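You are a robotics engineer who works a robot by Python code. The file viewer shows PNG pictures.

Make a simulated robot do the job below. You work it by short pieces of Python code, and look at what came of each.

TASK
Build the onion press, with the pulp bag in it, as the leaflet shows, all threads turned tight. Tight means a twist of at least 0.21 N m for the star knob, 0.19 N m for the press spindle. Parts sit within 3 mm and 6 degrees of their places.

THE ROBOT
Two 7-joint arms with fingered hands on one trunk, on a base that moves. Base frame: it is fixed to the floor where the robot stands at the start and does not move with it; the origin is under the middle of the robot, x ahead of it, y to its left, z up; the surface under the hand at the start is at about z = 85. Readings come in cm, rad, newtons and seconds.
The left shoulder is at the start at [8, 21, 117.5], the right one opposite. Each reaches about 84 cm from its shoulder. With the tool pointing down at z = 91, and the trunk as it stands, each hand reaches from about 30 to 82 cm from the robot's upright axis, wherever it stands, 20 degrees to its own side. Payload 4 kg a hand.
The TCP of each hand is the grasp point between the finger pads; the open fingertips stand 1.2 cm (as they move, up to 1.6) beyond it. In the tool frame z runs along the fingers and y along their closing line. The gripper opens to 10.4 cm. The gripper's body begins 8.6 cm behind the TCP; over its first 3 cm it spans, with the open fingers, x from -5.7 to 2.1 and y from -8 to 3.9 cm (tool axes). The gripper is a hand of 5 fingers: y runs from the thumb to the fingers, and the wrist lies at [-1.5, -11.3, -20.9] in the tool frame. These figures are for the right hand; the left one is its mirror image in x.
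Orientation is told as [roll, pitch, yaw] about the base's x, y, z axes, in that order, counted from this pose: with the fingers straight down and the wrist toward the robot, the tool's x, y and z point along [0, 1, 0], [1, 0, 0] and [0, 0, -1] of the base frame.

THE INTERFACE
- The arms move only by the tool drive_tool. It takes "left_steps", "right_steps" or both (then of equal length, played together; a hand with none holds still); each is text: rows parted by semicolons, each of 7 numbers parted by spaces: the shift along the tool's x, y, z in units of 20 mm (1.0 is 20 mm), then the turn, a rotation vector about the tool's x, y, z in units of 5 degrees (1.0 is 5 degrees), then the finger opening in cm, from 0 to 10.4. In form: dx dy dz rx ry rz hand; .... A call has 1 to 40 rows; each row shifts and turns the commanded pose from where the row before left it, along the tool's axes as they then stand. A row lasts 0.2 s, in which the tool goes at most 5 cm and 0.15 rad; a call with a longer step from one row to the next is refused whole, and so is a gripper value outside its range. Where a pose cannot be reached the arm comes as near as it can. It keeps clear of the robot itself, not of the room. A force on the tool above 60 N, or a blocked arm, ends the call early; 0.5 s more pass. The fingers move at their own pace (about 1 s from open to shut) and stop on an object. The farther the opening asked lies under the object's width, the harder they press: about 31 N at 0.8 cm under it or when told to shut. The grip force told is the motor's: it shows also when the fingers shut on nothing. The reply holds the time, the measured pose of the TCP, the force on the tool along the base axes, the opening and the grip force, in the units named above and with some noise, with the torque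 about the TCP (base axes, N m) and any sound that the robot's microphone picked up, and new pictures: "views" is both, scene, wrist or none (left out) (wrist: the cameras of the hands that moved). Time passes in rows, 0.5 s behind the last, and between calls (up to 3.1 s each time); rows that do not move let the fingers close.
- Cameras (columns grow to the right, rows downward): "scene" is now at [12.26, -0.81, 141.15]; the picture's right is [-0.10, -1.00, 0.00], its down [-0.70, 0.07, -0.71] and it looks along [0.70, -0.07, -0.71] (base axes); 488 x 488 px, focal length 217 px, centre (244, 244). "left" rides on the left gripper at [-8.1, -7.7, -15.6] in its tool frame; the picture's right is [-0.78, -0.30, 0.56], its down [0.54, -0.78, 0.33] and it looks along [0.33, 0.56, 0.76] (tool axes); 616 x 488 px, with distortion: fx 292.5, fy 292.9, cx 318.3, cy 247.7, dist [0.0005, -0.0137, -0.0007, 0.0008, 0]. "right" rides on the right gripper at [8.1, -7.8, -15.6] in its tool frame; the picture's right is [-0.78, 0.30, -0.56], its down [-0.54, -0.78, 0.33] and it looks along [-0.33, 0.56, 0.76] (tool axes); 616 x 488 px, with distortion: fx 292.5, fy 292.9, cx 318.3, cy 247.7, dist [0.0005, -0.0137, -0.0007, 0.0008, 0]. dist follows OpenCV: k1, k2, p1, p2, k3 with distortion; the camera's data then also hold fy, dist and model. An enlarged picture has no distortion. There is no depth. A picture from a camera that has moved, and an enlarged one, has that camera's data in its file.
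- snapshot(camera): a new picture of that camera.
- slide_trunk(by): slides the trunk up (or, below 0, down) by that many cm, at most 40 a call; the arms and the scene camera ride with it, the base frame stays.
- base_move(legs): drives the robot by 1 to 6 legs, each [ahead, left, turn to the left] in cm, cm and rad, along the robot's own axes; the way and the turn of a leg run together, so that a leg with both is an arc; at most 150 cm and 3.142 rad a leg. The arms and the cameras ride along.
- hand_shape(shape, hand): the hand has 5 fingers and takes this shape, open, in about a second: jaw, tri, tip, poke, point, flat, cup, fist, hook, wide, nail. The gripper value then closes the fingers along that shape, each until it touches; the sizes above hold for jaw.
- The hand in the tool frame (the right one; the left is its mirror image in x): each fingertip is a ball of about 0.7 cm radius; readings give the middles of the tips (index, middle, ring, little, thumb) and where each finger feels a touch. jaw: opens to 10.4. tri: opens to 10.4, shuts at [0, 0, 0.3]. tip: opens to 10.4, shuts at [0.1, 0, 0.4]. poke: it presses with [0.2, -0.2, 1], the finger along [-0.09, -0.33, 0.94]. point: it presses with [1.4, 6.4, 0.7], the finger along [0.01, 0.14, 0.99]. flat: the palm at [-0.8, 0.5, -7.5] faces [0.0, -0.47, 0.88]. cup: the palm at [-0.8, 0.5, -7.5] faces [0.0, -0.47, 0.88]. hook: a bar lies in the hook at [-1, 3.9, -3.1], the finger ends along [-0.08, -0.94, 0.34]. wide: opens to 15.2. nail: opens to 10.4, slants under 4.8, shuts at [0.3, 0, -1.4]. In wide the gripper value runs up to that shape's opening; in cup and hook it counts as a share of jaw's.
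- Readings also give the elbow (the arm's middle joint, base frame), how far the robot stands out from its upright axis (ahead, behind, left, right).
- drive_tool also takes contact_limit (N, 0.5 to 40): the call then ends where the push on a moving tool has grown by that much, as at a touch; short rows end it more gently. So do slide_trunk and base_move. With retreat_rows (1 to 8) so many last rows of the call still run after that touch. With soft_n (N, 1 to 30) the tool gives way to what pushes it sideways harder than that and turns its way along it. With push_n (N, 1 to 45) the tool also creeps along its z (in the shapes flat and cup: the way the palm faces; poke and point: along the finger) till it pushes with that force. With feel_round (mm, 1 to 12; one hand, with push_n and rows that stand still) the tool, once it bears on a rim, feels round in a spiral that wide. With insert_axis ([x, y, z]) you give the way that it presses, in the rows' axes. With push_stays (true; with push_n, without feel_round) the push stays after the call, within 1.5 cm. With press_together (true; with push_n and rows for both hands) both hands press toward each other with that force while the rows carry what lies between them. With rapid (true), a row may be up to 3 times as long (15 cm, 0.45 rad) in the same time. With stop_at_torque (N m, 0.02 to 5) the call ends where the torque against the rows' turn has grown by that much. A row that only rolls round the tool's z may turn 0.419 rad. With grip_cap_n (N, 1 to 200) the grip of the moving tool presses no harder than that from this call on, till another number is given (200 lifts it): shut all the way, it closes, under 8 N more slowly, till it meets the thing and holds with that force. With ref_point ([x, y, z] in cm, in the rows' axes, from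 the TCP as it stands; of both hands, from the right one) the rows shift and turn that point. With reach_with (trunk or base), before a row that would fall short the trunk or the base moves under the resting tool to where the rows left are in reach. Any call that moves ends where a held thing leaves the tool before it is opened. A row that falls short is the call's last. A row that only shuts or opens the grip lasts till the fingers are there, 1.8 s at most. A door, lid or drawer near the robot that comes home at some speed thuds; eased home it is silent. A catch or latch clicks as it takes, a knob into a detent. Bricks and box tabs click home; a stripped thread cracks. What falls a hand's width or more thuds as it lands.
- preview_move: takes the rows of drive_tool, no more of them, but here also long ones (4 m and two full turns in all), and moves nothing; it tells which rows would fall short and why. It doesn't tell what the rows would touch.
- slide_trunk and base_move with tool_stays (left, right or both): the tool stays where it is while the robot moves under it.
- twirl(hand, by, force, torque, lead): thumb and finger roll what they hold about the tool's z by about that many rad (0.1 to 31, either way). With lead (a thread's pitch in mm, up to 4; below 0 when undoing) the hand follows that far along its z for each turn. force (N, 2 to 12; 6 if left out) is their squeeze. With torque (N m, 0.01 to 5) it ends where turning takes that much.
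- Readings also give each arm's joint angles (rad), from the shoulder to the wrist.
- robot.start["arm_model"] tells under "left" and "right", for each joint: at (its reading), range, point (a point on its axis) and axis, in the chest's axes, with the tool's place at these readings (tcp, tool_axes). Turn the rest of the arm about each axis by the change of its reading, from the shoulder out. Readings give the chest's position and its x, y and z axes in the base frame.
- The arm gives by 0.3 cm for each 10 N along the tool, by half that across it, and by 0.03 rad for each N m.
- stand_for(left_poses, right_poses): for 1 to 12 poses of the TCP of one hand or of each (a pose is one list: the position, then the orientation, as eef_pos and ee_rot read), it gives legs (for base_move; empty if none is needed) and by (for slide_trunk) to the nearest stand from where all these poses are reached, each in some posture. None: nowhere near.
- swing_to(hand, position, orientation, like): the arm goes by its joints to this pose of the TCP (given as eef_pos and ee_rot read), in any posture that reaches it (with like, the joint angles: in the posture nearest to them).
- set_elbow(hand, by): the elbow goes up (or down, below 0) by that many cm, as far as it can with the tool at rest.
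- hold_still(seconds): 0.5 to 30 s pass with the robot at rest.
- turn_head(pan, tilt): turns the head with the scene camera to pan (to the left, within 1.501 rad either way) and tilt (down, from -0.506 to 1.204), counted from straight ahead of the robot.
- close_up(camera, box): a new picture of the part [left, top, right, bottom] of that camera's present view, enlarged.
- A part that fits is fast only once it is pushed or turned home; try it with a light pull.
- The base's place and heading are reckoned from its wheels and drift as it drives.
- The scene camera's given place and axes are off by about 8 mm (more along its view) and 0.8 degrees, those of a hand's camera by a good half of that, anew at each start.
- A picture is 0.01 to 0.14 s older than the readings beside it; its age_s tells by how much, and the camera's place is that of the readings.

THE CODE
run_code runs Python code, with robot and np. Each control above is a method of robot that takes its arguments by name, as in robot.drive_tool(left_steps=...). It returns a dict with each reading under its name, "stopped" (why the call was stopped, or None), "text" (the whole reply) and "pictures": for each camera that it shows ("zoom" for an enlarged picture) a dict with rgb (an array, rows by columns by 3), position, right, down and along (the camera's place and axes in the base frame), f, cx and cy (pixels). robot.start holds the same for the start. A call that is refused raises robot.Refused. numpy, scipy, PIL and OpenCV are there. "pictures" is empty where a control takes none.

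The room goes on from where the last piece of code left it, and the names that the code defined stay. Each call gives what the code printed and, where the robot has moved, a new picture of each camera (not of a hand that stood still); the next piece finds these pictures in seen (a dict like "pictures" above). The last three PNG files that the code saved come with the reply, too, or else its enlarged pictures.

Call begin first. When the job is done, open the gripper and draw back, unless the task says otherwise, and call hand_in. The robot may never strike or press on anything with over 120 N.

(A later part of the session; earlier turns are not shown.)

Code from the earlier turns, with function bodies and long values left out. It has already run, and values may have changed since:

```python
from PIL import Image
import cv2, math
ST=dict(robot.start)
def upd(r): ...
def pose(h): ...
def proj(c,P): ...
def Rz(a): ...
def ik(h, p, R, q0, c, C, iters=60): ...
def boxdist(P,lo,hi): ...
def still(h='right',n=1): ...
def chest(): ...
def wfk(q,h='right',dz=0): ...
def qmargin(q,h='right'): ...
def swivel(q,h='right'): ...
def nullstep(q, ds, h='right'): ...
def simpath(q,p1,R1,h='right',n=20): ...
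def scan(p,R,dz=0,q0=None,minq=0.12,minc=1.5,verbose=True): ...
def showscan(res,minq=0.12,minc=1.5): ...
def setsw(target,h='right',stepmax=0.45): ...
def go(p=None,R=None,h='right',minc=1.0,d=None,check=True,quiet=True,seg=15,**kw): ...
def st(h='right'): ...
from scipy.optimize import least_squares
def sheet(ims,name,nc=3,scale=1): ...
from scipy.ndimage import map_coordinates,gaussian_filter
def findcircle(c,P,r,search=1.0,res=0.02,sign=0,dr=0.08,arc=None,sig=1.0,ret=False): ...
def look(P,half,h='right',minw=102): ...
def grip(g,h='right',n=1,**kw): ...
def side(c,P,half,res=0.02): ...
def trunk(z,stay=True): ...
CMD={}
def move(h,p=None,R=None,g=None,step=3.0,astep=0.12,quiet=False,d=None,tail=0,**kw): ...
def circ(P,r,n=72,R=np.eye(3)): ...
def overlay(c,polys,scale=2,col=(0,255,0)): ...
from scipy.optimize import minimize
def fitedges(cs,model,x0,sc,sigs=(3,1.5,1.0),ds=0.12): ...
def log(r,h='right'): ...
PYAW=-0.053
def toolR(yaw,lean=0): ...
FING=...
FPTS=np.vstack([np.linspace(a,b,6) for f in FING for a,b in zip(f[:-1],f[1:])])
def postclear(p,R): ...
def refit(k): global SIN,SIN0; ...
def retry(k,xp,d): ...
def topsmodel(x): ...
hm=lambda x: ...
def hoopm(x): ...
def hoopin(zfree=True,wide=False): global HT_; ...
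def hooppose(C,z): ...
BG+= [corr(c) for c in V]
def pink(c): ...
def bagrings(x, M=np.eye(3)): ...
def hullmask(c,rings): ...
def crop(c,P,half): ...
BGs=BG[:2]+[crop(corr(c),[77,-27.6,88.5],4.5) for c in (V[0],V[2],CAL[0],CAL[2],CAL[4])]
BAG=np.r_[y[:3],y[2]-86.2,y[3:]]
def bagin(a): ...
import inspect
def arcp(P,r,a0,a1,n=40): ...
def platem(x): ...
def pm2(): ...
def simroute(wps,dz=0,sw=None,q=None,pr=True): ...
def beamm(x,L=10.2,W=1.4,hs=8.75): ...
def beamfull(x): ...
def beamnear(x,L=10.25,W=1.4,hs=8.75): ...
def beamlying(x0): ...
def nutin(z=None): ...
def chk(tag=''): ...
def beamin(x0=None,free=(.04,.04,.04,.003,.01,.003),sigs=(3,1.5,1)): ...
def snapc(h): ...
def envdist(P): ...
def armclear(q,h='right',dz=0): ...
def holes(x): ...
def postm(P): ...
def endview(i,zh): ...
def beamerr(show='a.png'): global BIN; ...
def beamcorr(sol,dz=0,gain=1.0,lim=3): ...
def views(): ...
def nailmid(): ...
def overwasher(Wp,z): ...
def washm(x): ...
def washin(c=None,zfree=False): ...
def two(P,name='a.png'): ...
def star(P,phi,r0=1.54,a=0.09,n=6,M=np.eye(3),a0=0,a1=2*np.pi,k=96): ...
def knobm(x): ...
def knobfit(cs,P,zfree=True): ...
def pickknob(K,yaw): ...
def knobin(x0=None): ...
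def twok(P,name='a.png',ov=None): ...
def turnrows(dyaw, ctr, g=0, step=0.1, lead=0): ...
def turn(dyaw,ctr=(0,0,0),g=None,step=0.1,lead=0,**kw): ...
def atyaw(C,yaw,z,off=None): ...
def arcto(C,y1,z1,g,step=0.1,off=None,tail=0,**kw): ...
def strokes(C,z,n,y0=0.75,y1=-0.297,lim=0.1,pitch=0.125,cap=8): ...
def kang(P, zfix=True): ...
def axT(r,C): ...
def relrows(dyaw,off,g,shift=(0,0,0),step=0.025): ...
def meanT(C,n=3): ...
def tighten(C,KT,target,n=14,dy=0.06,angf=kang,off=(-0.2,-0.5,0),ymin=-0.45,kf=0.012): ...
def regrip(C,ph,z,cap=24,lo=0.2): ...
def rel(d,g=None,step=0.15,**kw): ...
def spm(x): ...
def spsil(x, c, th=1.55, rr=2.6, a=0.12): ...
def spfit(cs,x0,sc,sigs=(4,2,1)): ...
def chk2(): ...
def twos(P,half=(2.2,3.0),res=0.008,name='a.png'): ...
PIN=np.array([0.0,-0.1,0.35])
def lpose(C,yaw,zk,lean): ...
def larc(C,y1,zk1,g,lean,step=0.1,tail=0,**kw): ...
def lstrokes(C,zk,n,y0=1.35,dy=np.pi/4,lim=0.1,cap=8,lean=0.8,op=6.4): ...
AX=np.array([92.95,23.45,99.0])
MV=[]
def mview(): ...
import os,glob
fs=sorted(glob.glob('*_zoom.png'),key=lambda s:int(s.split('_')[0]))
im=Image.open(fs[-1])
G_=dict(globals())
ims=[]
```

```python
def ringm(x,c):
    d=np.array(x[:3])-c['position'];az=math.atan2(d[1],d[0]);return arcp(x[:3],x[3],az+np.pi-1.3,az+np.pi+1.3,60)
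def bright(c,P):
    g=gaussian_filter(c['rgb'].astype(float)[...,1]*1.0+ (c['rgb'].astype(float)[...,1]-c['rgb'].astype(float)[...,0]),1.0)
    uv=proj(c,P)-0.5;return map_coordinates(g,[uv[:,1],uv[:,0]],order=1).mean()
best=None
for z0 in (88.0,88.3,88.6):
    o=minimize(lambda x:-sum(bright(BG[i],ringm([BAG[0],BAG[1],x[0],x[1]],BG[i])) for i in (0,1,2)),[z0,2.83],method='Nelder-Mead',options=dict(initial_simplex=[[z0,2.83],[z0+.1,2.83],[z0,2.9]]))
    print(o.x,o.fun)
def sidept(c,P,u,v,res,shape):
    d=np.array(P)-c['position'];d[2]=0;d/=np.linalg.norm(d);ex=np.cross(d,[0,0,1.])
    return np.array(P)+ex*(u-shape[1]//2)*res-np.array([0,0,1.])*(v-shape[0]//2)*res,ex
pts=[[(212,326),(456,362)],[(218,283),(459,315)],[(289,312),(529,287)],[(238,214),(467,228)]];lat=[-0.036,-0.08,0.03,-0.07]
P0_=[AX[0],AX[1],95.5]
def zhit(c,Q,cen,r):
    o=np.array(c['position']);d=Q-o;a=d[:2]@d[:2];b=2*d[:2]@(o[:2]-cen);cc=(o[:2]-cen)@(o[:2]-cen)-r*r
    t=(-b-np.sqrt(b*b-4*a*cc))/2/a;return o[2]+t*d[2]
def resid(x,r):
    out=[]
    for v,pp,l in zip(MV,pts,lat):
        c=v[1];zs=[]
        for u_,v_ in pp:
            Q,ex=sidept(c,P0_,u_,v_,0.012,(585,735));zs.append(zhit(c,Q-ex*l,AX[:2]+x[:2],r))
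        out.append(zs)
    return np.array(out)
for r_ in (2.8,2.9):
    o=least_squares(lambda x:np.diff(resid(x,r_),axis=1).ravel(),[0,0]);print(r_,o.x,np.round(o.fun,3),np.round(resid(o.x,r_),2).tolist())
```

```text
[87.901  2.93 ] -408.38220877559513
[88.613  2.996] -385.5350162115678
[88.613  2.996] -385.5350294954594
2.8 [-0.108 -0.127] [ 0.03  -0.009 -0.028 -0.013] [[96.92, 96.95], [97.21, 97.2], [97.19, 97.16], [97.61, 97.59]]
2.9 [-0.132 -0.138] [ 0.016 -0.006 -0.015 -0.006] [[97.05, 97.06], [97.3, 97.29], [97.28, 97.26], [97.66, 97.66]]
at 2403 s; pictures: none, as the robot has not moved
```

```python
print(FING);print(FPTS.shape)
def partclear(P):
    P=np.atleast_2d(P);q=(P-np.array([92.9,23.45,0]))@Rz(PYAW);r_=np.hypot(q[:,0],q[:,1])
    beam=boxdist(q,[-1.5,-10.4,106.4],[1.5,10.4,107.76])
    cyl=lambda r0,r1,z0,z1,rr=r_:np.hypot(np.maximum(0,np.maximum(rr-r1,r0-rr)),np.maximum(0,np.maximum(q[:,2]-z1,z0-q[:,2])))
    hoop=cyl(3.3,4.7,100.5,102.3);nut=cyl(-1,1.27,107,108.5);sk=cyl(-1,2.75,113.1,114.7)
    return np.array([beam.min(),hoop.min(),nut.min(),sk.min()])
for ln in (0.85,0.95,1.05):
    for yw in (1.3,1.45):
        R_=toolR(yw,ln);pt=np.array([93.15,23.3,103.2])-R_@PIN
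        tips=np.array([[0,2.4,0.35],[0,-2.5,0.3],[-0.9,-0.4,-4.7],[-2.5,-0.75,-5.5],[-3.6,-0.8,-6.2]])
        out=[]
        for dz in (-6,-3,0):
            res=scan(pt,R_,dz);ok_=[r_ for r_ in res if -2.0<r_[0]<-0.9]
            b_=max(ok_,key=lambda t:min(t[1]*10,t[2])) if ok_ else None
            out.append((dz,round(b_[0],2),round(b_[1],2),round(b_[2],1)) if b_ else None)
        print(ln,yw,np.round(partclear(pt+FPTS@R_.T),2),np.round(partclear(pt+tips@R_.T),2),out)
print(ST['chest position'])
```

```text
[[(0.1, 0.9, 0.4), (0.2, 1.9, -0.95), (0.3, 3.1, -3.4), (0.6, 3.2, -8.3)], [(-1.1, 3.3, -8.5), (-1, 3.3, -3.1), (-0.9, 0.5, -3), (-0.86, -0.43, -4.7)], [(-2.9, 3, -8.6), (-2.7, 3, -3.8), (-2.55, 0.2, -3.8), (-2.5, -0.7, -5.6)], [(-4.9, 2.4, -8.0), (-4.2, 2.4, -4.8), (-3.8, 0, -4.8), (-3.65, -0.77, -6.2)], [(0, -0.9, 0.3), (0, -1.9, -1.7), (0.3, -3.1, -5.2)], [(-4.9, 2.8, -7.4), (-4.9, -3, -10.3)], [(1.5, 2.8, -7.4), (1.5, -3, -10.3)], [(1.2, -3.3, -6), (1.2, -3.3, -10)]]
(102, 3)
0.85 1.3 [0.09 2.01 0.   0.58] [1.43 1.24 1.37 2.87] [(-6, -1.64, np.float64(0.34), np.float64(3.7)), (-3, -1.83, np.float64(0.43), np.float64(3.2)), (0, -1.82, np.float64(0.38), np.float64(3.7))]
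0.85 1.45 [0.09 2.03 0.   0.58] [1.46 1.21 1.4  2.87] [(-6, -1.65, np.float64(0.26), np.float64(4.3)), (-3, -1.83, np.float64(0.33), np.float64(3.2)), (0, -1.81, np.float64(0.28), np.float64(4.3))]
0.95 1.3 [0.   1.9  0.36 1.58] [1.81 1.23 1.84 3.18] [(-6, -1.63, np.float64(0.22), np.float64(3.4)), (-3, -1.82, np.float64(0.31), np.float64(2.1)), (0, -1.81, np.float64(0.25), np.float64(3.1))]
0.95 1.45 [0.   1.92 0.37 1.59] [1.81 1.21 1.87 3.18] [(-6, -1.64, np.float64(0.14), np.float64(3.6)), (-3, -1.83, np.float64(0.23), np.float64(2.2)), (0, -1.82, np.float64(0.17), np.float64(3.3))]
1.05 1.3 [0.   1.76 0.79 2.55] [2.15 1.23 2.35 3.64] [(-6, -1.63, np.float64(0.1), np.float64(1.9)), (-3, -1.03, np.float64(0.12), np.float64(3.9)), (0, -1.04, np.float64(0.15), np.float64(3.9))]
1.05 1.45 [0.28 1.77 0.8  2.55] [2.17 1.2  2.38 3.65] [(-6, -1.05, np.float64(0.09), np.float64(4.6)), (-3, -1.07, np.float64(0.12), np.float64(4.5)), (0, -0.95, np.float64(0.23), np.float64(4.5))]
[17.21, 29.79, 134.48]
at 2403 s; pictures: none, as the robot has not moved
```

```python
FO=[list(map(np.array,f)) for f in FING]
FO[0]=[np.array(x) for x in [(0.05,2.4,0.4),(0.2,3.2,-1.2),(0.3,3.9,-3.5),(0.6,3.2,-8.3)]]
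FO[4]=[np.array(x) for x in [(0,-2.5,0.3),(0,-3.2,-1.8),(0.3,-3.8,-5.2)]]
FPO=np.vstack([np.linspace(a,b,8) for f in FO for a,b in zip(f[:-1],f[1:])])
for ln in (-0.85,-1.0,-1.15):
    for yw in (-1.6,-1.3,-1.0):
        R_=toolR(yw,ln);pt=np.array([93.15,23.3,103.2])-R_@PIN
        print(ln,yw,np.round(partclear(pt+FPO@R_.T),2),round(postclear(pt,R_),1))
        for dz in (-3,4):
            res=scan(pt,R_,dz);print('    ',dz,showscan(res),[(np.round(r_[3],2),round(r_[2],1)) for r_ in res if abs(r_[0]+1.6)<0.1][:1])
```

```text
-0.85 -1.6 [0.9  1.11 2.77 3.98] 4.0
     -3 cccccc+#+..........+.....ccccccc [(array([-0.33,  1.29,  1.77,  1.29, -2.28, -0.56,  2.23]), np.float64(3.3))]
     4 ccccc+##+...........+.....+ccccc [(array([-0.29,  1.13,  1.78,  1.14, -2.32, -0.56,  2.44]), np.float64(4.2))]
-0.85 -1.3 [0.02 1.07 2.81 4.02] 2.9
     -3 ccccccc+####............++cccccc [(array([-0.35,  1.21,  1.75,  1.49, -1.31, -0.36,  1.18]), np.float64(2.2))]
     4 ccccc++#####.............++ccccc [(array([-0.3 ,  1.13,  1.87,  1.34, -1.47, -0.2 ,  1.4 ]), np.float64(3.0))]
-0.85 -1.0 [0.   1.05 2.87 4.08] 1.7
     -3 ccccccc+++++...........++ccccccc [(array([-0.24,  1.25,  1.82,  1.58, -0.38, -0.54,  0.03]), np.float64(2.3))]
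     4 cccccc++++++............+++ccccc [(array([-0.18,  1.19,  1.98,  1.43, -0.04, -0.43, -0.32]), np.float64(2.3))]
-1.0 -1.6 [1.43 0.97 3.31 5.34] 4.2
     -3 cccccccc...+........++....cccccc [(array([-0.38,  1.21,  1.79,  1.31, -2.41, -0.46,  2.52]), np.float64(0.4))]
     4 cccccccc..++........+++.....cccc [(array([-0.34,  1.05,  1.79,  1.14, -2.51, -0.49,  2.78]), np.float64(1.4))]
-1.0 -1.3 [0.64 0.98 3.29 5.38] 2.9
     -3 ccccccccc+++........++...ccccccc [(array([-0.35,  1.27,  1.92,  1.51, -0.6 , -0.12,  0.49]), np.float64(0.8))]
     4 ccccccccc+++.........+.....ccccc [(array([-0.33,  1.09,  1.94,  1.34, -0.34, -0.02,  0.4 ]), np.float64(1.1))]
-1.0 -1.0 [0.   0.99 3.29 5.44] 1.6
     -3 cccccccc++++........+...cccccccc [(array([-0.24,  1.2 ,  1.89,  1.59,  0.01, -0.56, -0.2 ]), np.float64(0.3))]
     4 ccccccc++++.........+...cccccccc [(array([-0.18,  1.12,  2.02,  1.42,  0.35, -0.5 , -0.54]), np.float64(1.7))]
-1.15 -1.6 [1.9  0.24 3.6  6.65] 4.3
     -3 ccccccc..cc+........+#+.....cccc [(array([-0.41,  1.14,  1.81,  1.3 , -2.68, -0.41,  2.94]), np.float64(-2.2))]
     4 cccccc....c+.........+#+......cc [(array([-0.32,  1.09,  1.96,  1.11,  3.13, -0.47, -2.87]), np.float64(-0.3))]
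-1.15 -1.3 [1.3  0.25 3.58 6.69] 2.9
     -3 cccccccccccc........+++....ccccc [(array([-0.36,  1.21,  1.97,  1.5 ,  0.85, -0.15, -0.8 ]), np.float64(-2.0))]
     4 cccccc.cccc.........+++.....cccc [(array([-0.33,  1.04,  2.  ,  1.31,  1.66, -0.18, -1.48]), np.float64(-1.5))]
-1.15 -1.0 [0.51 0.27 3.58 6.74] 1.6
     -3 ccccccccccc+........++....cccccc [(array([-0.26,  1.11,  1.92,  1.57,  0.35, -0.59, -0.33]), np.float64(-2.5))]
     4 cccccccccc+.........++c...cccccc [(array([-0.18,  1.05,  2.06,  1.38,  0.66, -0.59, -0.7 ]), np.float64(-0.9))]
at 2403 s; pictures: none, as the robot has not moved
```

```python
Rn=toolR(-1.62,-0.92)
PS=np.array([93.2,23.3,103.2]);ptn=PS-Rn@PIN
print(np.round(partclear(ptn+FPO@Rn.T),2),Rn[:,2])
def simroute2(wps,dz=0,sw=None,q=None):
    q=np.array(ST['right_joint angles']) if q is None else np.array(q)
    p,R,_,_=wfk(q);c,C=chest();old=list(ST['chest position'])
    try:
        for t in np.linspace(0,1,6)[1:]:
            ST['chest position']=list(c+[0,0,dz*t]);q,e=ik('right',p,R,q,c+[0,0,dz*t],C,30)
        if sw is not None: q=nullstep(q,sw-swivel(q))
        for p_,R_ in wps:
            qs,e=simpath(q,p_,R_,'right',16);q=qs[-1]
            m=np.min([armclear(x) for x in qs],0);qm=np.min([qmargin(x) for x in qs],0)
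            print('  e',round(e,2),np.round(q,2),'clr',np.round(m,1),'qm',round(qm.min(),2),qm.argmin()+1,'q6max',round(max(x[5] for x in qs),2),'sw',round(swivel(q),2))
        return q
    finally: ST['chest position']=old
q=simroute2([([82,12,112],toolR(0.3,0.2)),([83,20,110],toolR(0,0))])
for dz,sw in ((3,-1.9),(3,-2.1)):
    print(dz,sw);simroute2([([83,21,110],toolR(-0.8,-0.1)),([83,22,110],toolR(-1.4,-0.3)),([84,23,109],Rn),(ptn-5*Rn[:,2],Rn),(ptn,Rn)],dz,sw,q)
```

```text
[1.16 1.11 2.99 4.58] [ 0.795 -0.039 -0.606]
  e 0.0 [ 0.06  1.59  1.65  1.79 -0.93 -1.26 -1.63] clr [12.5 11.   8.9  7.8] qm 0.21 6 q6max -1.26 sw -1.51
  e 0.01 [-0.13  1.62  1.75  1.77 -1.01 -1.04 -1.12] clr [19.1 17.6  8.9  7.5] qm 0.54 2 q6max -1.04 sw -1.42
3 -1.9
  e 0.0 [-0.34  1.27  1.55  1.68 -1.32 -0.97  0.24] clr [14.4 12.9  8.8  7.4] qm 0.77 6 q6max -0.97 sw -1.81
  e 0.02 [-0.41  1.22  1.51  1.57 -1.66 -1.07  1.19] clr [18.8 17.3  8.9  6.3] qm 0.89 4 q6max -0.96 sw -1.87
  e 0.0 [-0.72  0.86  1.57  1.63 -1.65 -0.81  2.08] clr [19.3 17.8  4.8  5.2] qm 0.9 4 q6max -0.81 sw -2.13
  e 0.0 [-0.51  0.86  1.47  1.4  -1.73 -0.79  2.2 ] clr [17.5 16.   2.3  5. ] qm 0.8 7 q6max -0.79 sw -2.13
  e 0.0 [-0.33  0.85  1.38  1.16 -1.81 -0.78  2.35] clr [13.8 12.3  0.3  4.4] qm 0.65 7 q6max -0.78 sw -2.15
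3 -2.1
  e 0.0 [-0.33  1.12  1.41  1.68 -1.22 -1.11  0.29] clr [11.7 10.2  8.8  7.4] qm 0.67 6 q6max -1.11 sw -2.01
  e 0.02 [-0.4   1.11  1.39  1.57 -1.55 -1.18  1.19] clr [16.1 14.6  8.9  6.3] qm 0.83 6 q6max -1.1 sw -2.02
  e 0.0 [-0.71  0.77  1.48  1.63 -1.56 -0.91  2.08] clr [17.5 16.   4.5  5.2] qm 0.85 6 q6max -0.91 sw -2.26
  e 0.0 [-0.5   0.79  1.38  1.4  -1.64 -0.86  2.19] clr [16.7 15.2  2.   5. ] qm 0.81 7 q6max -0.86 sw -2.24
  e 0.0 [-0.31  0.8   1.29  1.16 -1.73 -0.82  2.34] clr [13.3 11.8 -0.1  4.4] qm 0.67 7 q6max -0.82 sw -2.24
at 2403 s; pictures: none, as the robot has not moved
```

```python
kw=dict(step=2.0,astep=0.07)
grip(3.8,quiet=True)
go([82,12,112],toolR(0.3,0.2),**kw);go([83,20,110],toolR(0,0),**kw)
trunk(138);setsw(-1.9);st()
go([83,21,110],toolR(-0.8,-0.1),**kw);st()
go([83,22,110],toolR(-1.4,-0.3),**kw);st()
go([84,23,109],Rn,**kw);st();print(ST['right_joint angles'])
for sw in (-1.8,-1.6,-1.45):
    print(sw);simroute2([(ptn-5*Rn[:,2],Rn),(ptn,Rn)],0,sw)
```

```text
swivel -1.85
right pos [ 83.1   20.11 110.02] rot [-0.006  0.004  0.003] F [0.6, 0.2, 0.0] w 3.94 g 0.2 | sw -1.85 qm 0.77(j6) clr [15.3 13.8  8.9  7.8] zs 138.42
right pos [ 83.28  21.07 110.19] rot [ 0.097 -0.005 -0.797] F [1.2, -0.2, 0.0] w 3.94 g 0.0 | sw -1.75 qm 0.87(j2) clr [19.9 18.4  8.8  7.3] zs 138.42
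right pos [ 82.85  21.9  109.99] rot [ 0.297 -0.004 -1.397] F [0.4, -0.2, 1.0] w 3.94 g 0.1 | sw -1.82 qm 0.92(j2) clr [20.1 18.6  8.9  6.2] zs 138.36
right pos [ 84.    23.15 108.96] rot [ 0.915 -0.004 -1.614] F [-0.1, -0.5, -0.3] w 3.94 g 0.0 | sw -2.08 qm 0.91(j7) clr [22.5 21.   5.1  5.2] zs 138.37
[-0.724, 0.887, 1.627, 1.635, -1.681, -0.759, 2.093]
-1.8
  e 0.01 [-0.51  1.01  1.68  1.38 -1.99 -0.62  2.3 ] clr [19.3 17.8  3.5  5. ] qm 0.7 7 q6max -0.57 sw -1.87
  e 0.01 [-0.34  0.96  1.57  1.15 -2.05 -0.66  2.44] clr [15.1 13.6  1.5  4.4] qm 0.56 7 q6max -0.62 sw -1.93
-1.6
  e 0.01 [-0.49  1.12  1.81  1.38 -2.22 -0.52  2.41] clr [20.1 18.6  4.2  5. ] qm 0.59 7 q6max -0.44 sw -1.7
  e 0.01 [-0.33  1.04  1.71  1.15 -2.26 -0.58  2.52] clr [15.7 14.2  2.4  4.4] qm 0.48 7 q6max -0.53 sw -1.77
-1.45
  e 0.01 [-0.46  1.22  1.91  1.38 -2.47 -0.45  2.56] clr [20.9 19.4  4.7  5. ] qm 0.4 5 q6max -0.37 sw -1.54
  e 0.01 [-0.31  1.13  1.83  1.14 -2.48 -0.52  2.64] clr [16.5 15.   3.2  4.4] qm 0.36 7 q6max -0.46 sw -1.62
at 2421 s; pictures: scene, right, left
```

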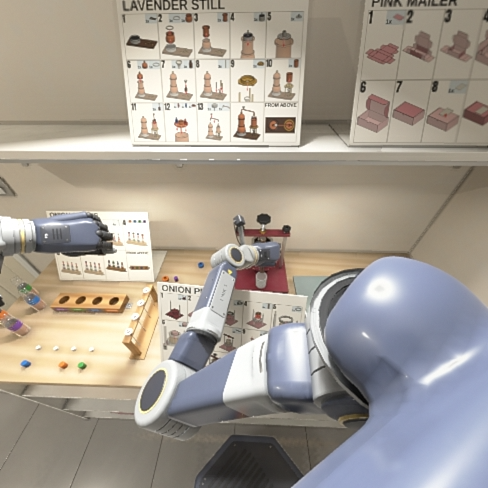

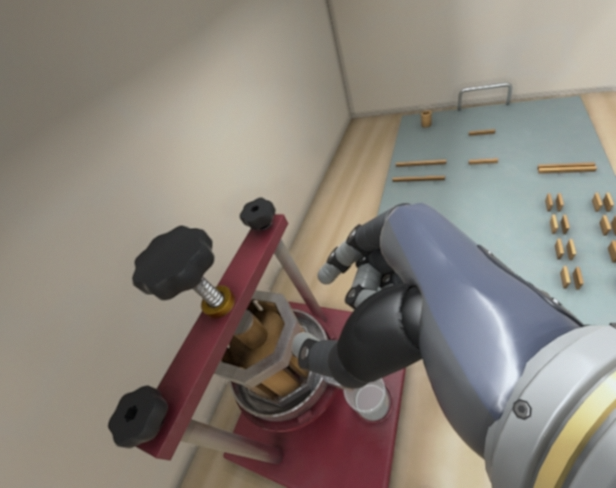

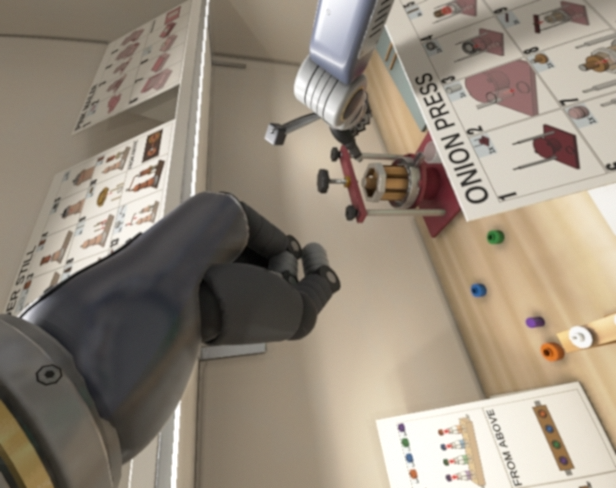

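```python
setsw(-1.45)
pl,Rl=pose('left');Lc=np.array(snapc('left')['position']);print(Lc)
try:
    go(Lc+[10,0,-2]+Rz(-0.12)@(pl-Lc),Rz(-0.12)@Rl,h='left',minc=3)
except RuntimeError as e: print(e)
st('left')
go(ptn-5*Rn[:,2],Rn,step=1.2,contact_limit=3);st()
go(ptn-2.2*Rn[:,2],Rn,step=0.5,contact_limit=2);r=still();log(r);st()
L=look([93,23.4,105],6,'left');Image.fromarray(side(L,[93,23.4,105],(7,5.5),0.014)).save('a.png')
c=look([93,23.4,104],5);Image.fromarray(c['rgb']).save('b.png')
```

```text
swivel -1.58
[ 49.96  69.9  131.75]
left pos [ 76.12  60.69 125.05] rot [ 0.754 -0.121 -1.625] F [1.3, -0.2, -0.6] w 0.0 g 0.1 | sw -2.34 qm 0.17(j4) clr [35.1 33.6 17.1 11.6] zs 138.35
right pos [ 89.09  23.5  106.37] rot [ 0.915 -0.001 -1.614] F [-0.3, 0.3, -0.2] w 3.94 g 0.1 | sw -1.63 qm 0.57(j7) clr [20.4 18.9  4.4  5.4] zs 138.17
 z [91.12, 23.37, 104.6] F [-0.4, 0.7, 0.5] T [-0.04, -0.01, -0.03] w 3.94 g 0.0 [[0.02, 2.6, 0.36], [-0.82, -0.42, -4.7], [-2.53, -0.79, -5.49], [-3.6, -0.76, -6.18], [-0.03, -2.67, 0.31]] [] 
right pos [ 91.12  23.37 104.6 ] rot [ 0.915 -0.001 -1.614] F [-0.4, 0.7, 0.5] w 3.94 g 0.0 | sw -1.69 qm 0.52(j7) clr [17.9 16.4  3.4  5.3] zs 138.17
at 2430 s; pictures: scene, right, left, a.png, b.png
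```

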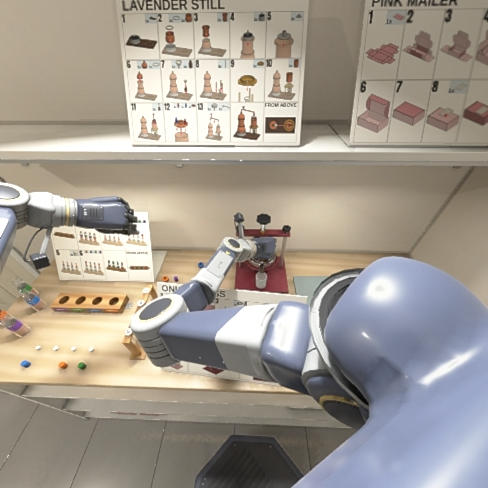

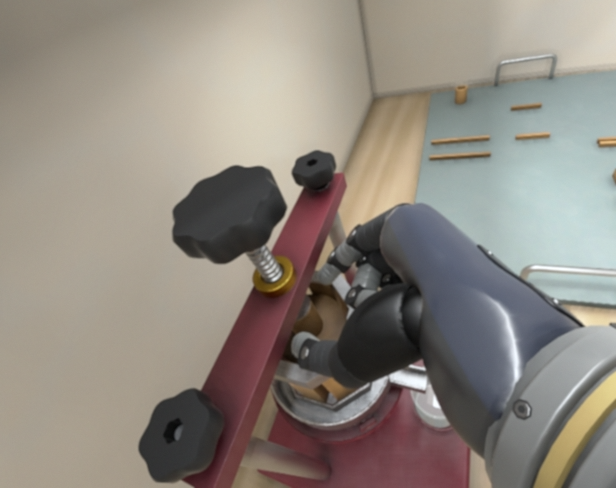

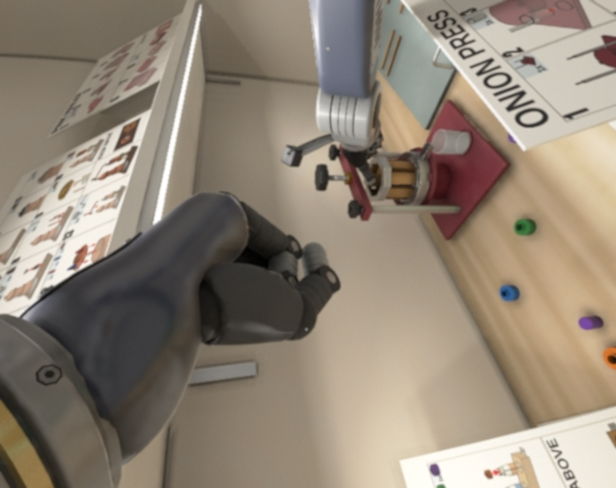

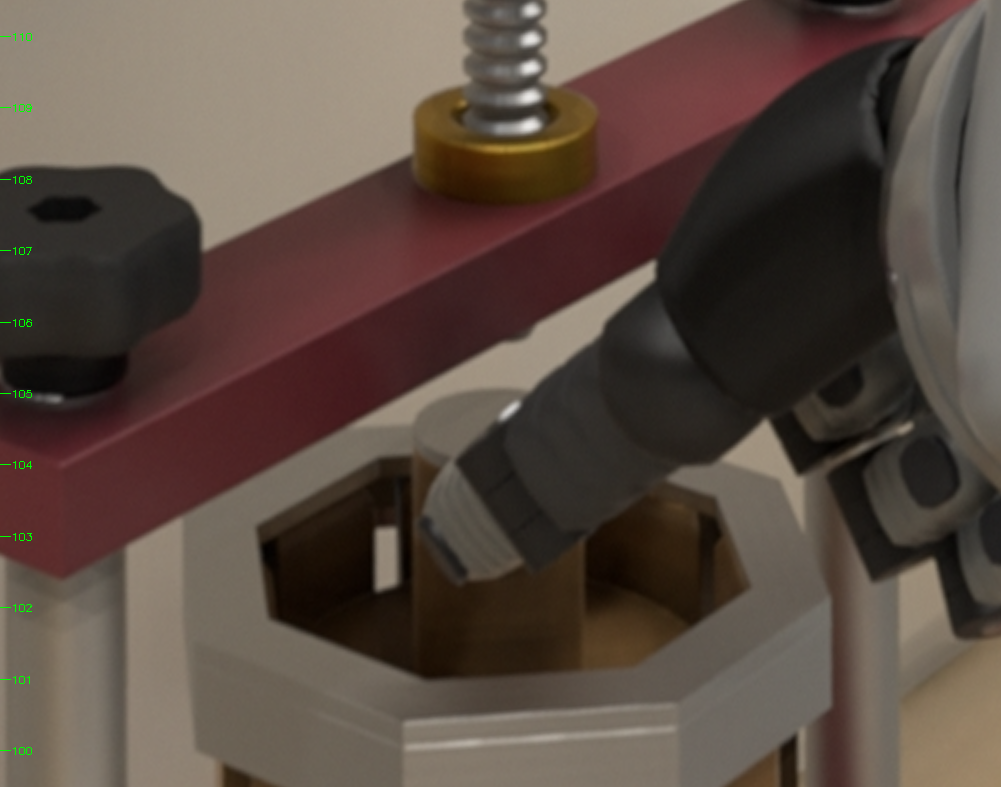

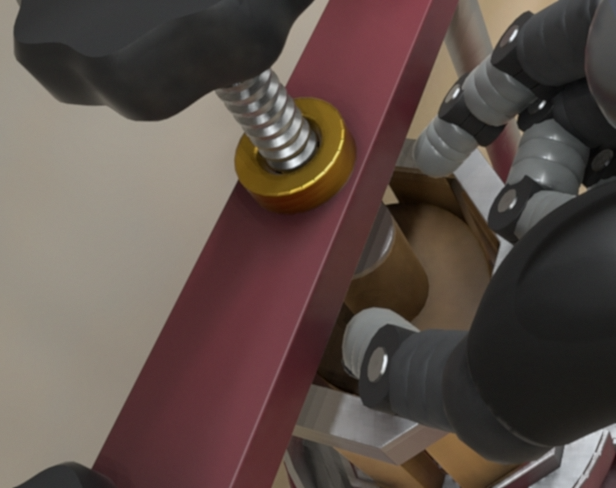

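```python
r=move('right',ptn+[0,0,0.1],Rn,step=0.3,contact_limit=2,quiet=True,tail=1);log(r)
r=still();log(r);st()
p,R=pose('right');print([np.round(p+R@np.array(ST['right_fingertips'][i]),2) for i in (0,4)])
def plateview(name='a.png'):
    L=look([93,23.4,105],5,'left');a=side(L,[93,23.4,105],(4.5,4.5),0.011)
    c=look([93,23.4,104],4.5);b=cv2.resize(c['rgb'],None,fx=1.6,fy=1.6,interpolation=cv2.INTER_CUBIC)
    sheet([a,b],name,2);return L,c
L,c=plateview()
```

```text
z [92.88, 23.17, 103.51] F [0.7, 0.3, -0.3] T [-0.01, 0.01, 0.0] w 3.94 g 0.0 [[0.02, 2.6, 0.36], [-0.82, -0.42, -4.7], [-2.53, -0.79, -5.49], [-3.6, -0.76, -6.18], [-0.03, -2.67, 0.31]] [] 
 z [92.88, 23.18, 103.52] F [0.8, -0.3, -0.2] T [0.01, -0.05, 0.01] w 3.94 g 0.1 [[0.02, 2.6, 0.36], [-0.82, -0.42, -4.7], [-2.53, -0.79, -5.49], [-3.6, -0.76, -6.18], [-0.03, -2.67, 0.31]] [] 
right pos [ 92.88  23.18 103.52] rot [ 0.915 -0.001 -1.614] F [0.8, -0.3, -0.2] w 3.94 g 0.1 | sw -1.71 qm 0.47(j7) clr [16.1 14.6  2.7  4.3] zs 138.21
[array([ 93.06,  20.57, 103.32]), array([ 93.22,  25.84, 103.3 ])]
at 2433 s; pictures: scene, right, a.png
```

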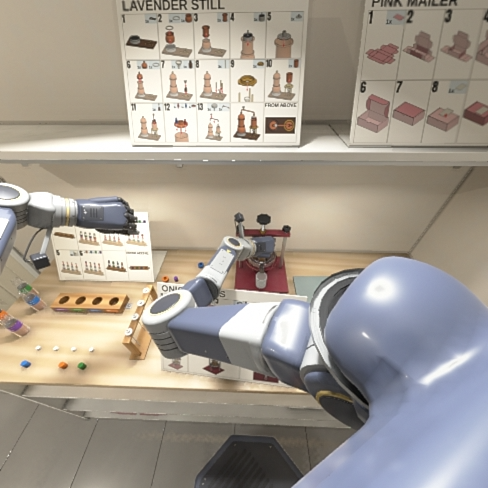

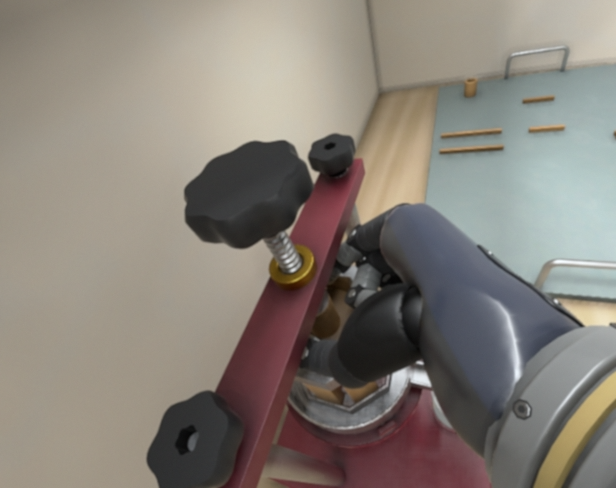

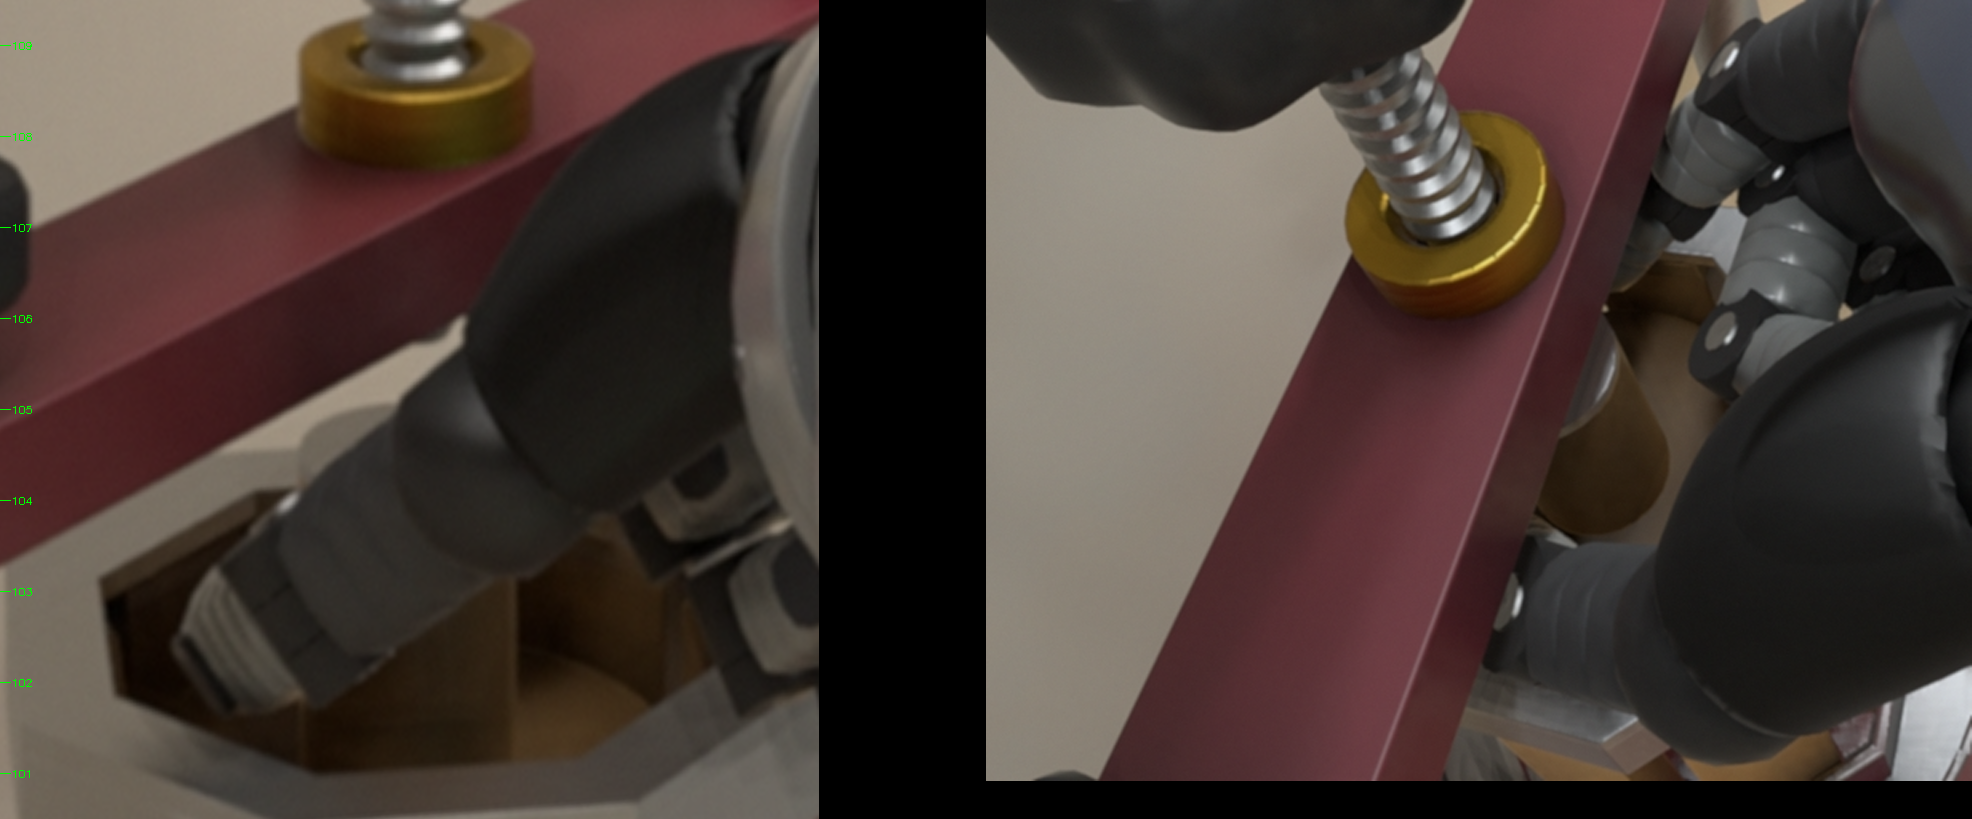

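```python
def stemfit(c,x0=(93.2,23.3),zb=100.65):
    d=np.array([93.2,23.3,0])-c['position'];az=math.atan2(d[1],d[0])
    def m(x):
        e=np.array([-np.sin(az),np.cos(az),0])*1.19
        return [arcp([x[0],x[1],zb],1.19,az+np.pi-1.0,az+np.pi+1.5,40),np.array([[x[0],x[1],zb],[x[0],x[1],zb+2.2]])+e*-1]
    best=max((fitedges([c],m,np.array(x0)+dd,[.05,.05],sigs=(3,1.5)) for dd in ((0,0),(.15,0),(-.15,0),(0,.15),(0,-.15))),key=lambda t:t[1])
    n=findcircle(c,[92.93,23.45,108.5],1.27,0.4,dr=0,arc=None)
    return best[0],n[0],m(best[0])+[circ(n[0],1.27)],best[1]
sx,nx,ov,s=stemfit(c);print(sx,nx,sx-nx[:2],s)
Image.fromarray(overlay(c,ov,1.8)).save('a.png')
```

```text
[93.176 23.392] [ 92.901  23.557 108.5  ] [ 0.275 -0.165] 0.4252268639126831
at 2433 s; pictures: a.png
```

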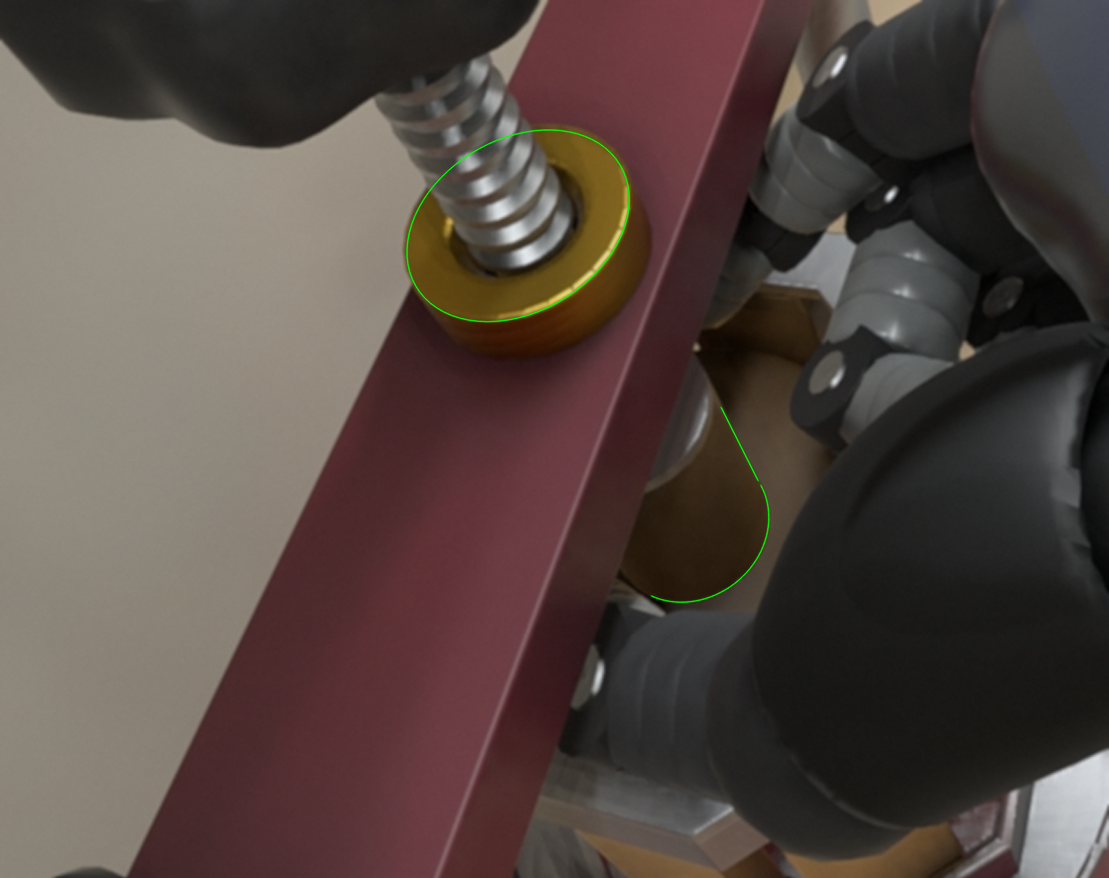

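```python
r=rel([0.03,0.08,0.0]);
r=grip(0,n=4,grip_cap_n=5,quiet=True);log(r)
def pmeas(zb,name='a.png'):
    r=upd(robot.hold_still(seconds=0.6));log(r)
    L=look([93,23.4,105],5,'left');a=side(L,[93,23.4,105],(4.5,4.5),0.011)
    c=look([93,23.4,104],4.5);sx,nx,ov,s=stemfit(c,(93.05,23.45),zb);print('stem-nut',np.round(sx-nx[:2],3),round(s,2))
    sheet([a,overlay(c,ov,1.6)],name,2);return sx-nx[:2]
o_=pmeas(100.65,'a.png')
z0=pose('right')[0][2]
r=rel([0,0,0.2],step=0.1,contact_limit=3)
o_=pmeas(100.85,'b.png')
```

```text
z [92.97, 23.34, 103.41] F [0.5, 0.9, -0.2] T [-0.01, 0.01, 0.03] w 1.97 g 4.5 [[0.02, 1.54, 0.42], [-0.76, -0.29, -5.6], [-2.51, -0.61, -6.25], [-3.58, -0.79, -6.83], [0.03, -1.8, 0.31]] ['[[0.0, 1.13, 0.36], -, -, -, [-0.03, -1.31, 0.24]]'] 
 z [92.97, 23.33, 103.41] F [-0.4, 0.0, 0.0] T [0.0, -0.05, 0.01] w 1.97 g 4.9 [[0.02, 1.54, 0.42], [-0.84, -0.29, -5.75], [-2.52, -0.42, -6.4], [-3.66, -0.57, -6.91], [0.03, -1.8, 0.31]] ['[[-0.03, 1.13, 0.38], -, -, -, [0.01, -1.24, 0.19]]'] 
stem-nut [0.206 0.115] 0.31
 z [92.97, 23.39, 103.65] F [0.0, 0.2, -1.4] T [0.01, 0.02, -0.01] w 1.97 g 5.0 [[0.02, 1.54, 0.42], [-0.84, -0.29, -5.75], [-2.52, -0.42, -6.4], [-3.66, -0.57, -6.91], [0.03, -1.8, 0.31]] ['[[-0.07, 1.08, 0.38], -, -, -, [-0.03, -1.31, 0.23]]'] 
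stem-nut [0.22  0.125] 0.31
at 2437 s; pictures: scene, right, a.png, b.png
```

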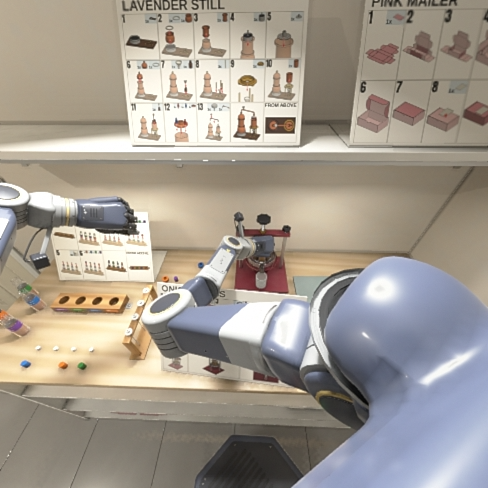

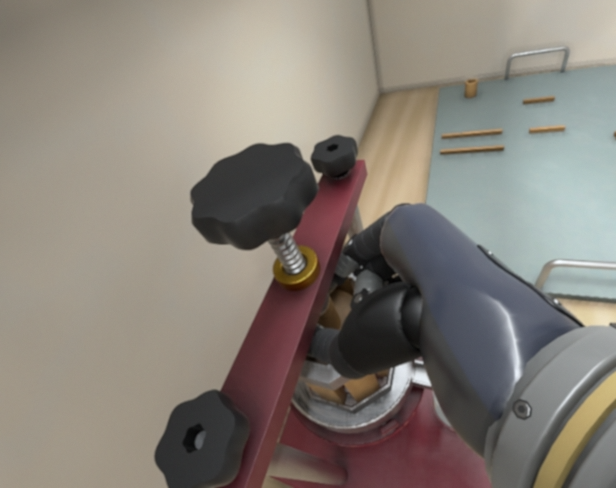

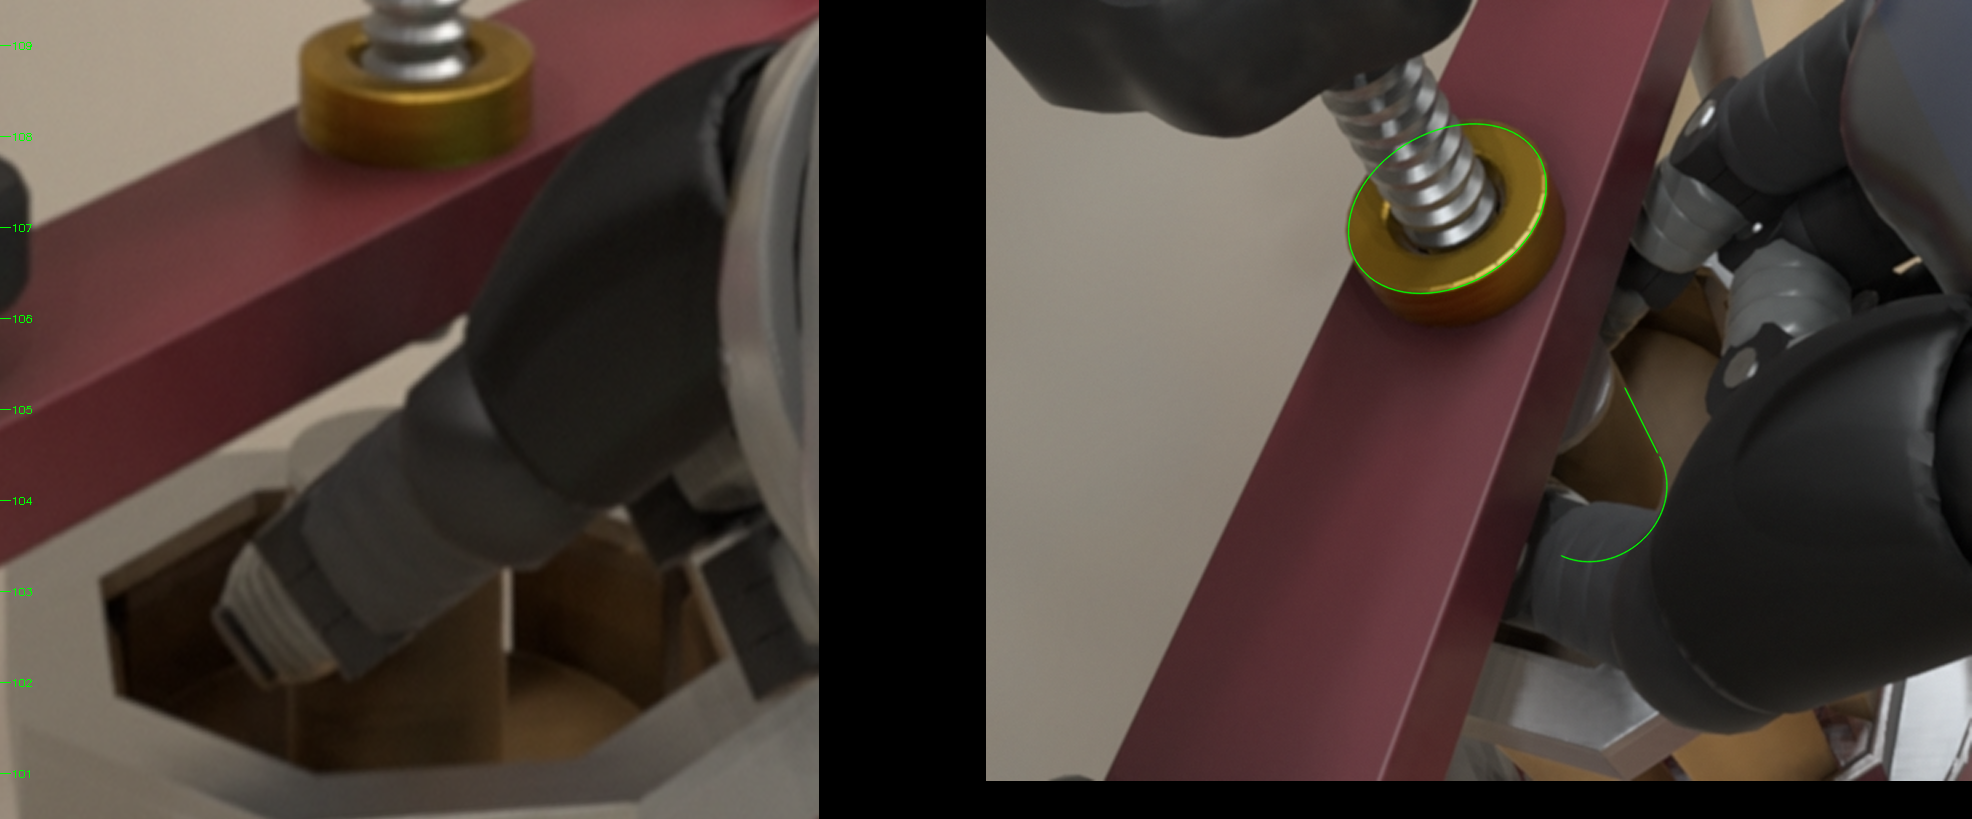

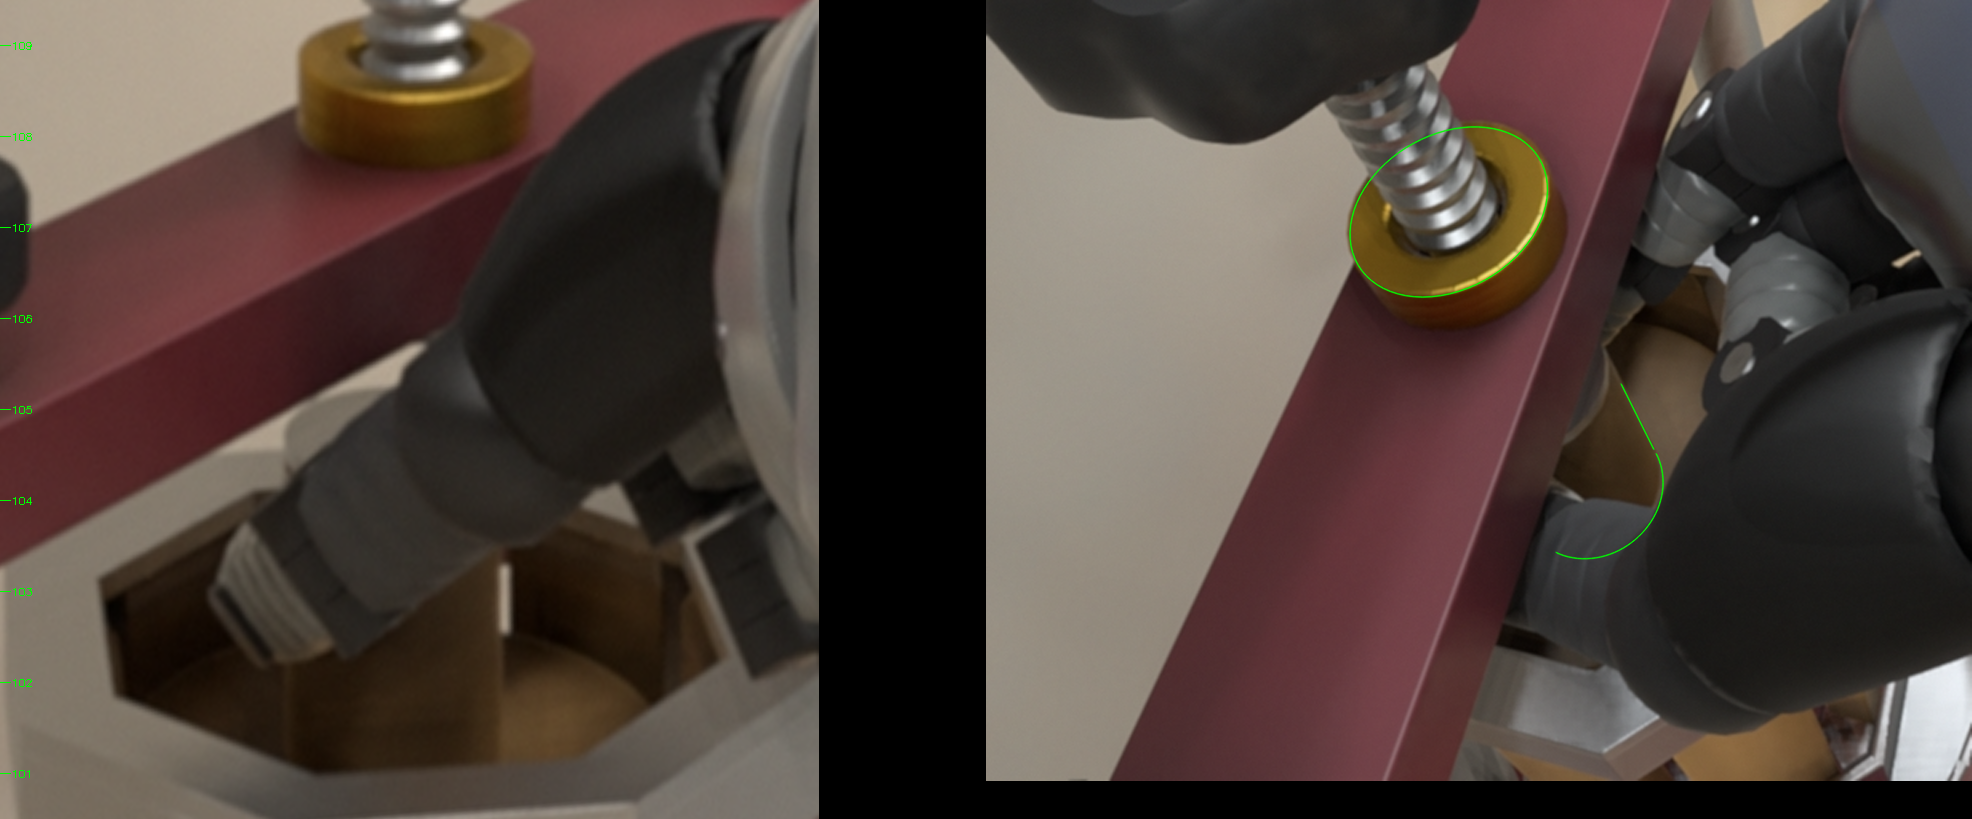

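```python
print(st('right'))
```

```text
right pos [ 92.97  23.39 103.65] rot [ 0.915 -0.001 -1.614] F [0.0, 0.2, -1.4] w 1.97 g 5.0 | sw -1.71 qm 0.47(j7) clr [16.2 14.7  2.9  4.5] zs 138.21
None
at 2437 s; pictures: none, as the robot has not moved
```

```python
r=rel([-0.15,-0.14,0],contact_limit=2);log(r);CMD.pop('right',None)
o=pmeas(100.85)
```

```text
z [92.72, 23.22, 103.73] F [-0.2, -0.1, -1.0] T [0.01, 0.0, 0.01] w 1.97 g 5.1 [[0.02, 1.54, 0.42], [-0.84, -0.29, -5.75], [-2.52, -0.42, -6.4], [-3.66, -0.57, -6.91], [0.03, -1.8, 0.31]] ['[[0.02, 1.11, 0.44], -, -, -, [0.06, -1.29, 0.18]]'] 
 z [92.73, 23.25, 103.72] F [-0.2, -0.1, 0.2] T [0.01, 0.0, 0.02] w 1.97 g 5.0 [[0.02, 1.54, 0.42], [-0.84, -0.29, -5.75], [-2.52, -0.42, -6.4], [-3.66, -0.57, -6.91], [0.03, -1.8, 0.31]] ['[[0.03, 1.06, 0.37], -, -, -, [0.0, -1.34, 0.21]]'] 
stem-nut [0.063 0.045] 0.32
at 2439 s; pictures: scene, a.png
```

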